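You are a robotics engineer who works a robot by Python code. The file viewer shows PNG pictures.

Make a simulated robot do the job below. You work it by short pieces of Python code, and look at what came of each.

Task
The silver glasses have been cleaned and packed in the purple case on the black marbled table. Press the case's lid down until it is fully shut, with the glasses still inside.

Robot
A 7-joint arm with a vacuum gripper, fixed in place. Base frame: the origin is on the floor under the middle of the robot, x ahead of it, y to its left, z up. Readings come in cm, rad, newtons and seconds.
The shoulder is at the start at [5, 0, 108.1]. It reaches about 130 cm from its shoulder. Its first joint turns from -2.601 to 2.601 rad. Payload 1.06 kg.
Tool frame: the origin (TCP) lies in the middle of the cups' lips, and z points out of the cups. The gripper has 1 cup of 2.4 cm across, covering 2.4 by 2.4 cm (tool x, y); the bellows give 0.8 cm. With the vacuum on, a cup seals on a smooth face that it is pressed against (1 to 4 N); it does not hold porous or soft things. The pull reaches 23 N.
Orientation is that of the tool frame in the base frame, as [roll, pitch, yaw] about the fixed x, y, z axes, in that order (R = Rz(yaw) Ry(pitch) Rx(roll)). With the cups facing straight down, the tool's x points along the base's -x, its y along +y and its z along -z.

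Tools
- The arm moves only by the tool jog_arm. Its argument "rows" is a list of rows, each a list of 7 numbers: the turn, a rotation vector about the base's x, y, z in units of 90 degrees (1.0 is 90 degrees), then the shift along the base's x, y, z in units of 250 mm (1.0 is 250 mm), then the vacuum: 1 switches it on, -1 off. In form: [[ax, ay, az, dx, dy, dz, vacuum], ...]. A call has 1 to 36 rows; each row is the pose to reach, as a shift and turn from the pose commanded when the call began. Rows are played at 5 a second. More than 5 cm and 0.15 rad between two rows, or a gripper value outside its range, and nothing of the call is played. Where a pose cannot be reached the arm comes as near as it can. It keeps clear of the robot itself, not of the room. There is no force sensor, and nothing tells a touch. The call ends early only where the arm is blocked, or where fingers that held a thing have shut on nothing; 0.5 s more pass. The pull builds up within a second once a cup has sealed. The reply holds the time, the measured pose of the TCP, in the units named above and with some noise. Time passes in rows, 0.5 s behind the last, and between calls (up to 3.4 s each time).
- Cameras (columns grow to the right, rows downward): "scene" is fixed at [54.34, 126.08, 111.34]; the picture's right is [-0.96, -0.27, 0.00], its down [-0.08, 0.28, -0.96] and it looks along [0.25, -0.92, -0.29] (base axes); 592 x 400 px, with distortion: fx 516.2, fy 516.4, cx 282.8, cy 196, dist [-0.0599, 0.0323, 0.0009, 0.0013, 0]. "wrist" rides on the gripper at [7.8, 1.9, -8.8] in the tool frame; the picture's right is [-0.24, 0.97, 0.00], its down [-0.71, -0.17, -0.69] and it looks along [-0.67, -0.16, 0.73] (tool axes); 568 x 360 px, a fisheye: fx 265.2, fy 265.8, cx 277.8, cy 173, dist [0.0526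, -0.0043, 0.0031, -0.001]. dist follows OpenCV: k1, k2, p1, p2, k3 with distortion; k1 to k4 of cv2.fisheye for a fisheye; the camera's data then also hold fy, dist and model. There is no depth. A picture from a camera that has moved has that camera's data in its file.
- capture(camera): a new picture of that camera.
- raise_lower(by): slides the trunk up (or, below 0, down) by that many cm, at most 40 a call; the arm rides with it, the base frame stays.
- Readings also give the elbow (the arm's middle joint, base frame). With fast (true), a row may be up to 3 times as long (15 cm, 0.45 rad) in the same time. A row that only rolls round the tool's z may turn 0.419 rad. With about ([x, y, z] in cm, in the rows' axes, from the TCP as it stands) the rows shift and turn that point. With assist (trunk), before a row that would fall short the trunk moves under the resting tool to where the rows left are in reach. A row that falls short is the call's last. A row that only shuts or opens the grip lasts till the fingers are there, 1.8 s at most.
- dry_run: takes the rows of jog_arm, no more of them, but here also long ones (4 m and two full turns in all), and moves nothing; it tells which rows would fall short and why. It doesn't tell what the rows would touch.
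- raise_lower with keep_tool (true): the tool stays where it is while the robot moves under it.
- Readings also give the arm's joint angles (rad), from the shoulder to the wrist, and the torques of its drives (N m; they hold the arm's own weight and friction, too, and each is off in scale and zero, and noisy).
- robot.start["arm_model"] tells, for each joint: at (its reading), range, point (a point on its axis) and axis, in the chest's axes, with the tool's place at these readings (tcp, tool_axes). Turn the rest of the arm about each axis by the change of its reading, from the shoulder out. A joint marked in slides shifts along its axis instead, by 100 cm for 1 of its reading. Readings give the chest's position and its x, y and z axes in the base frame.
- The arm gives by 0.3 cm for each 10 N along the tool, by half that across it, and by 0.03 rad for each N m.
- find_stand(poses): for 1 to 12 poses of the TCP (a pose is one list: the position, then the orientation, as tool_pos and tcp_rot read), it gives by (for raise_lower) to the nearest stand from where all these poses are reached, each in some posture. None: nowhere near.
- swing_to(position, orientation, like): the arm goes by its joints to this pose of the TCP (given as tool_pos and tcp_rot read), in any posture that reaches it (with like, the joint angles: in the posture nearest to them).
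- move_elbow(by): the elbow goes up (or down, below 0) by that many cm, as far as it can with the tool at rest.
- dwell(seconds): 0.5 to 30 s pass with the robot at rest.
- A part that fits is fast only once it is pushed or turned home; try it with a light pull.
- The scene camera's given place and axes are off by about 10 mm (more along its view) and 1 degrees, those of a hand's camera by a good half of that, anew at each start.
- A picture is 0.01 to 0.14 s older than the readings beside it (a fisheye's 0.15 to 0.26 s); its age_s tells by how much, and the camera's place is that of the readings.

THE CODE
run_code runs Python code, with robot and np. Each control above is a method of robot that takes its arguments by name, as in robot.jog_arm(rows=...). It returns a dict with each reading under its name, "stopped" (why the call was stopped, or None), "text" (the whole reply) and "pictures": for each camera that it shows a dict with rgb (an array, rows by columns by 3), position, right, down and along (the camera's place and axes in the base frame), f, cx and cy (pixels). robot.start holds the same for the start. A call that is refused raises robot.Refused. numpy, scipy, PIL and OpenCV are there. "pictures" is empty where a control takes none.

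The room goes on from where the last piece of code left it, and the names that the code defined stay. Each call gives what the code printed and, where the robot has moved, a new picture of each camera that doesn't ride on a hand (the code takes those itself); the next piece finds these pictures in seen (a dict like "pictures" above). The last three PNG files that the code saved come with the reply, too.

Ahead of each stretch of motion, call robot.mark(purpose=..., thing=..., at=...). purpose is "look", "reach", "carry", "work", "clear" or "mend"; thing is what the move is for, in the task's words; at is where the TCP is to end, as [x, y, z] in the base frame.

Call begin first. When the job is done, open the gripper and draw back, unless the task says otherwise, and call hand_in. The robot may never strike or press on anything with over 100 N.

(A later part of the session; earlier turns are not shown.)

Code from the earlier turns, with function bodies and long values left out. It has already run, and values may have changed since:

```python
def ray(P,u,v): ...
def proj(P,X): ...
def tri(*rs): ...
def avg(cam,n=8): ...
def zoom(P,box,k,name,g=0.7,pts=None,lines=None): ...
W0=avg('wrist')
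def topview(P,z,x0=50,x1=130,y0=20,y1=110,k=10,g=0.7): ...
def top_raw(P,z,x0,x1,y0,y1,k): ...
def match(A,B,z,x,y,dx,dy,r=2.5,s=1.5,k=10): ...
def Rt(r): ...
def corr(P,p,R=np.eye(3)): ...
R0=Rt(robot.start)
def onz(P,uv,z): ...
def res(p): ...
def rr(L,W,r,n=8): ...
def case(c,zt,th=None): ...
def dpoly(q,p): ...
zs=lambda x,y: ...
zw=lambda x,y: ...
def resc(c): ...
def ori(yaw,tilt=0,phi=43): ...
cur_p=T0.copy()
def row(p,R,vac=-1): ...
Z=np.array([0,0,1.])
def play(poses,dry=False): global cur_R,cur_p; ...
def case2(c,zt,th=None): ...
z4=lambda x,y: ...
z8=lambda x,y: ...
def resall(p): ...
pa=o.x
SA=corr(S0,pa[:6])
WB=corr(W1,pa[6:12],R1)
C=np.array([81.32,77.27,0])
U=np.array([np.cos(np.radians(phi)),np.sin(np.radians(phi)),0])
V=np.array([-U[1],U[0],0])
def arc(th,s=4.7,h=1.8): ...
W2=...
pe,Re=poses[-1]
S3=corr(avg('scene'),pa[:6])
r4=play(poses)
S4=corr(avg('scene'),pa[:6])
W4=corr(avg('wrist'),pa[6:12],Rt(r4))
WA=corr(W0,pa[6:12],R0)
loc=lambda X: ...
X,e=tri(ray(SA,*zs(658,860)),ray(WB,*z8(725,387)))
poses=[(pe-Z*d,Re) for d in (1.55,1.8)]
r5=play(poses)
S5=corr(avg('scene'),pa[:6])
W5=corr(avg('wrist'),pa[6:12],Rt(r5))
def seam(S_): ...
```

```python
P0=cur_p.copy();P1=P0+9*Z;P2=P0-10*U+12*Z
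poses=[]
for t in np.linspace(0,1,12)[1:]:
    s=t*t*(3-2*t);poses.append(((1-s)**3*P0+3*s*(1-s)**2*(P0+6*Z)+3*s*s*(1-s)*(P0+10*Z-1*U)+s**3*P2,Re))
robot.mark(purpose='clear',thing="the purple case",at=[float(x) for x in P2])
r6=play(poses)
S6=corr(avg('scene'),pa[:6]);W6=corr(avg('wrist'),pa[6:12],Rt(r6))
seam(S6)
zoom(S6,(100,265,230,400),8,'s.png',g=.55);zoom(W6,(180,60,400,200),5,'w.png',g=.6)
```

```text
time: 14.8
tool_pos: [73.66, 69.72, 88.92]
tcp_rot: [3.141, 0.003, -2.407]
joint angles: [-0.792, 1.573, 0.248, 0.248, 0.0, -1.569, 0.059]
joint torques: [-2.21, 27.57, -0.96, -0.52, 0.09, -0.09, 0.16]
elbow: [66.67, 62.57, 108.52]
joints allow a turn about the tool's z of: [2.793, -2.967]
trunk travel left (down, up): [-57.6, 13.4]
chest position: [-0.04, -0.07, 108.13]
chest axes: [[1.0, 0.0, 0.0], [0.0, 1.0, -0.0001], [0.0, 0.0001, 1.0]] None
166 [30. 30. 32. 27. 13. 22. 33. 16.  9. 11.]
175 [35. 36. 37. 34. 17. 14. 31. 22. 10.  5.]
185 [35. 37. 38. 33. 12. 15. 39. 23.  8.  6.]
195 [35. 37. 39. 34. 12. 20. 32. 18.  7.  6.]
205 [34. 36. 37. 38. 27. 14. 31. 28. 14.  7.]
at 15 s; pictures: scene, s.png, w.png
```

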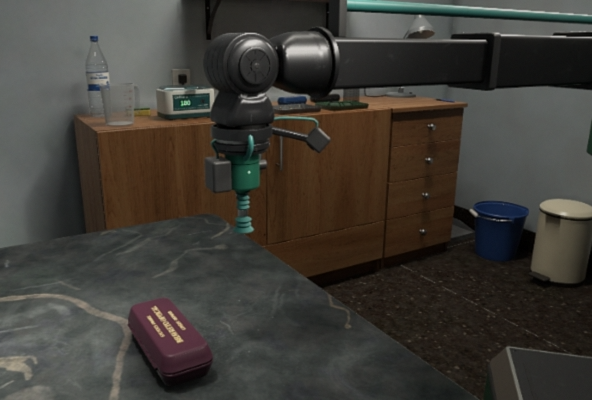

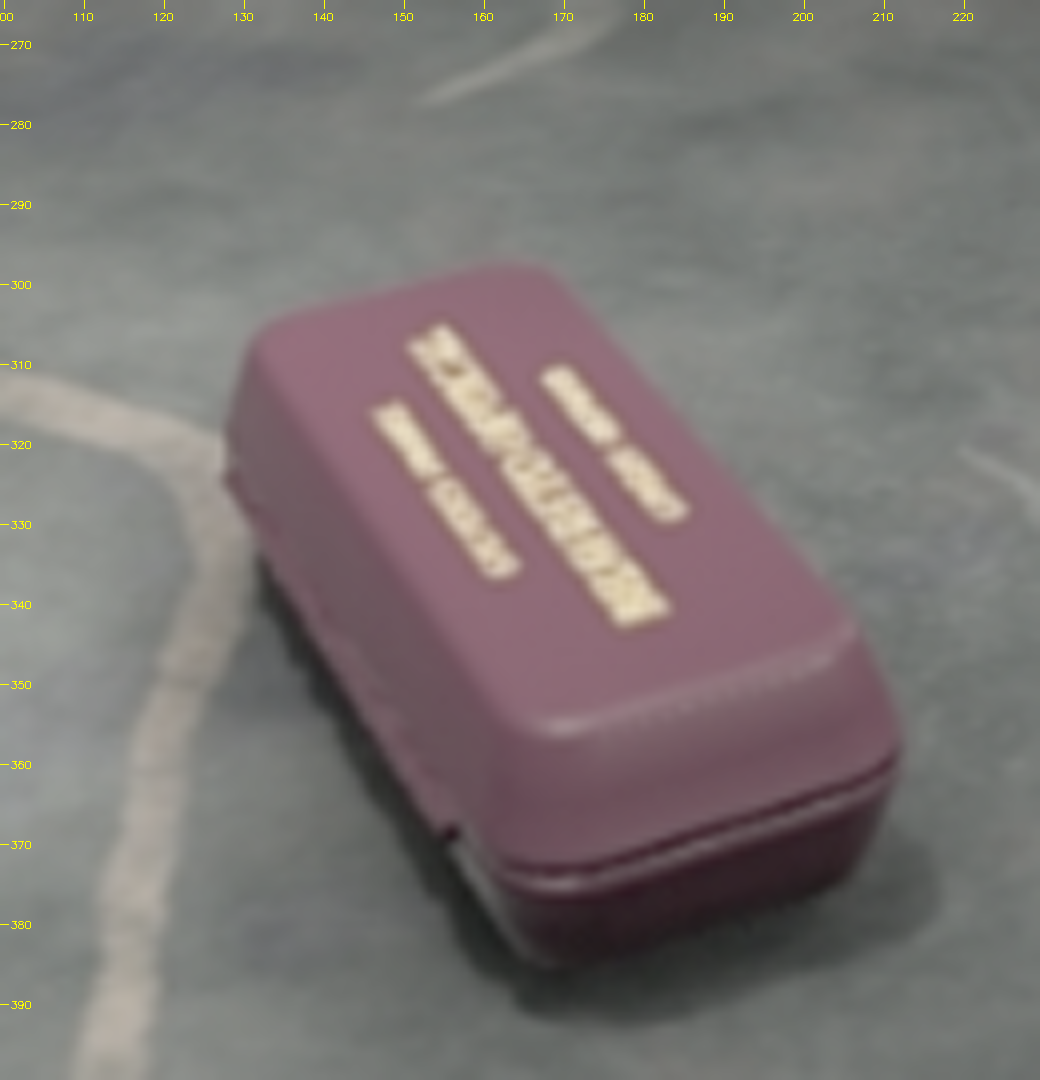

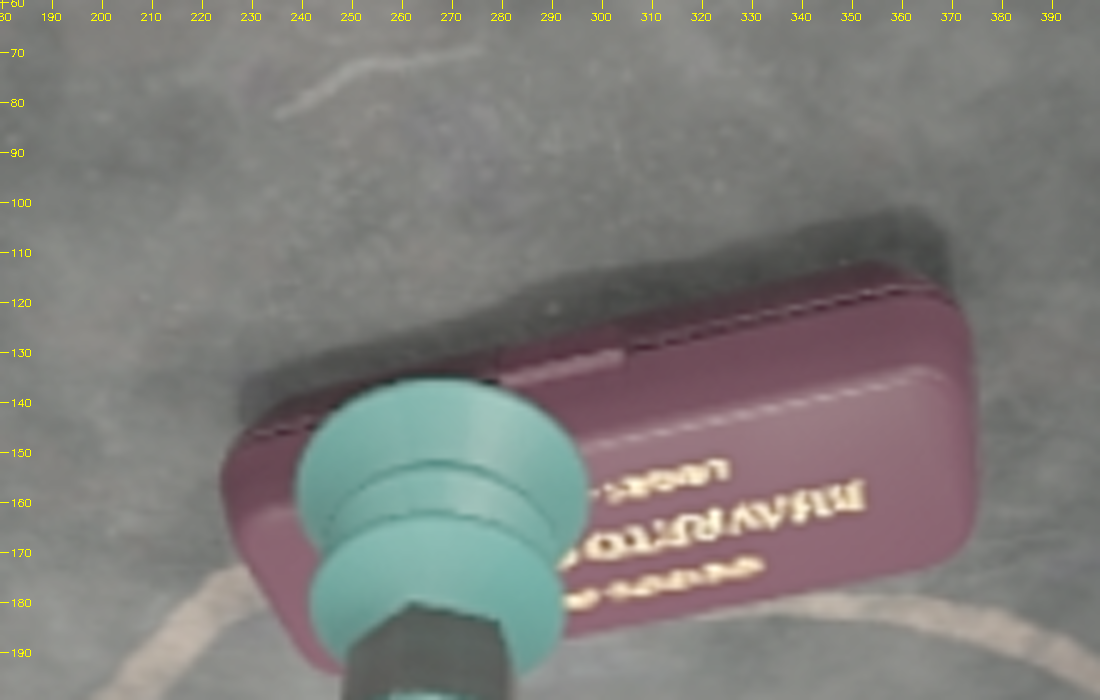

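Request:
hand_in()

```text
Handed in.
```

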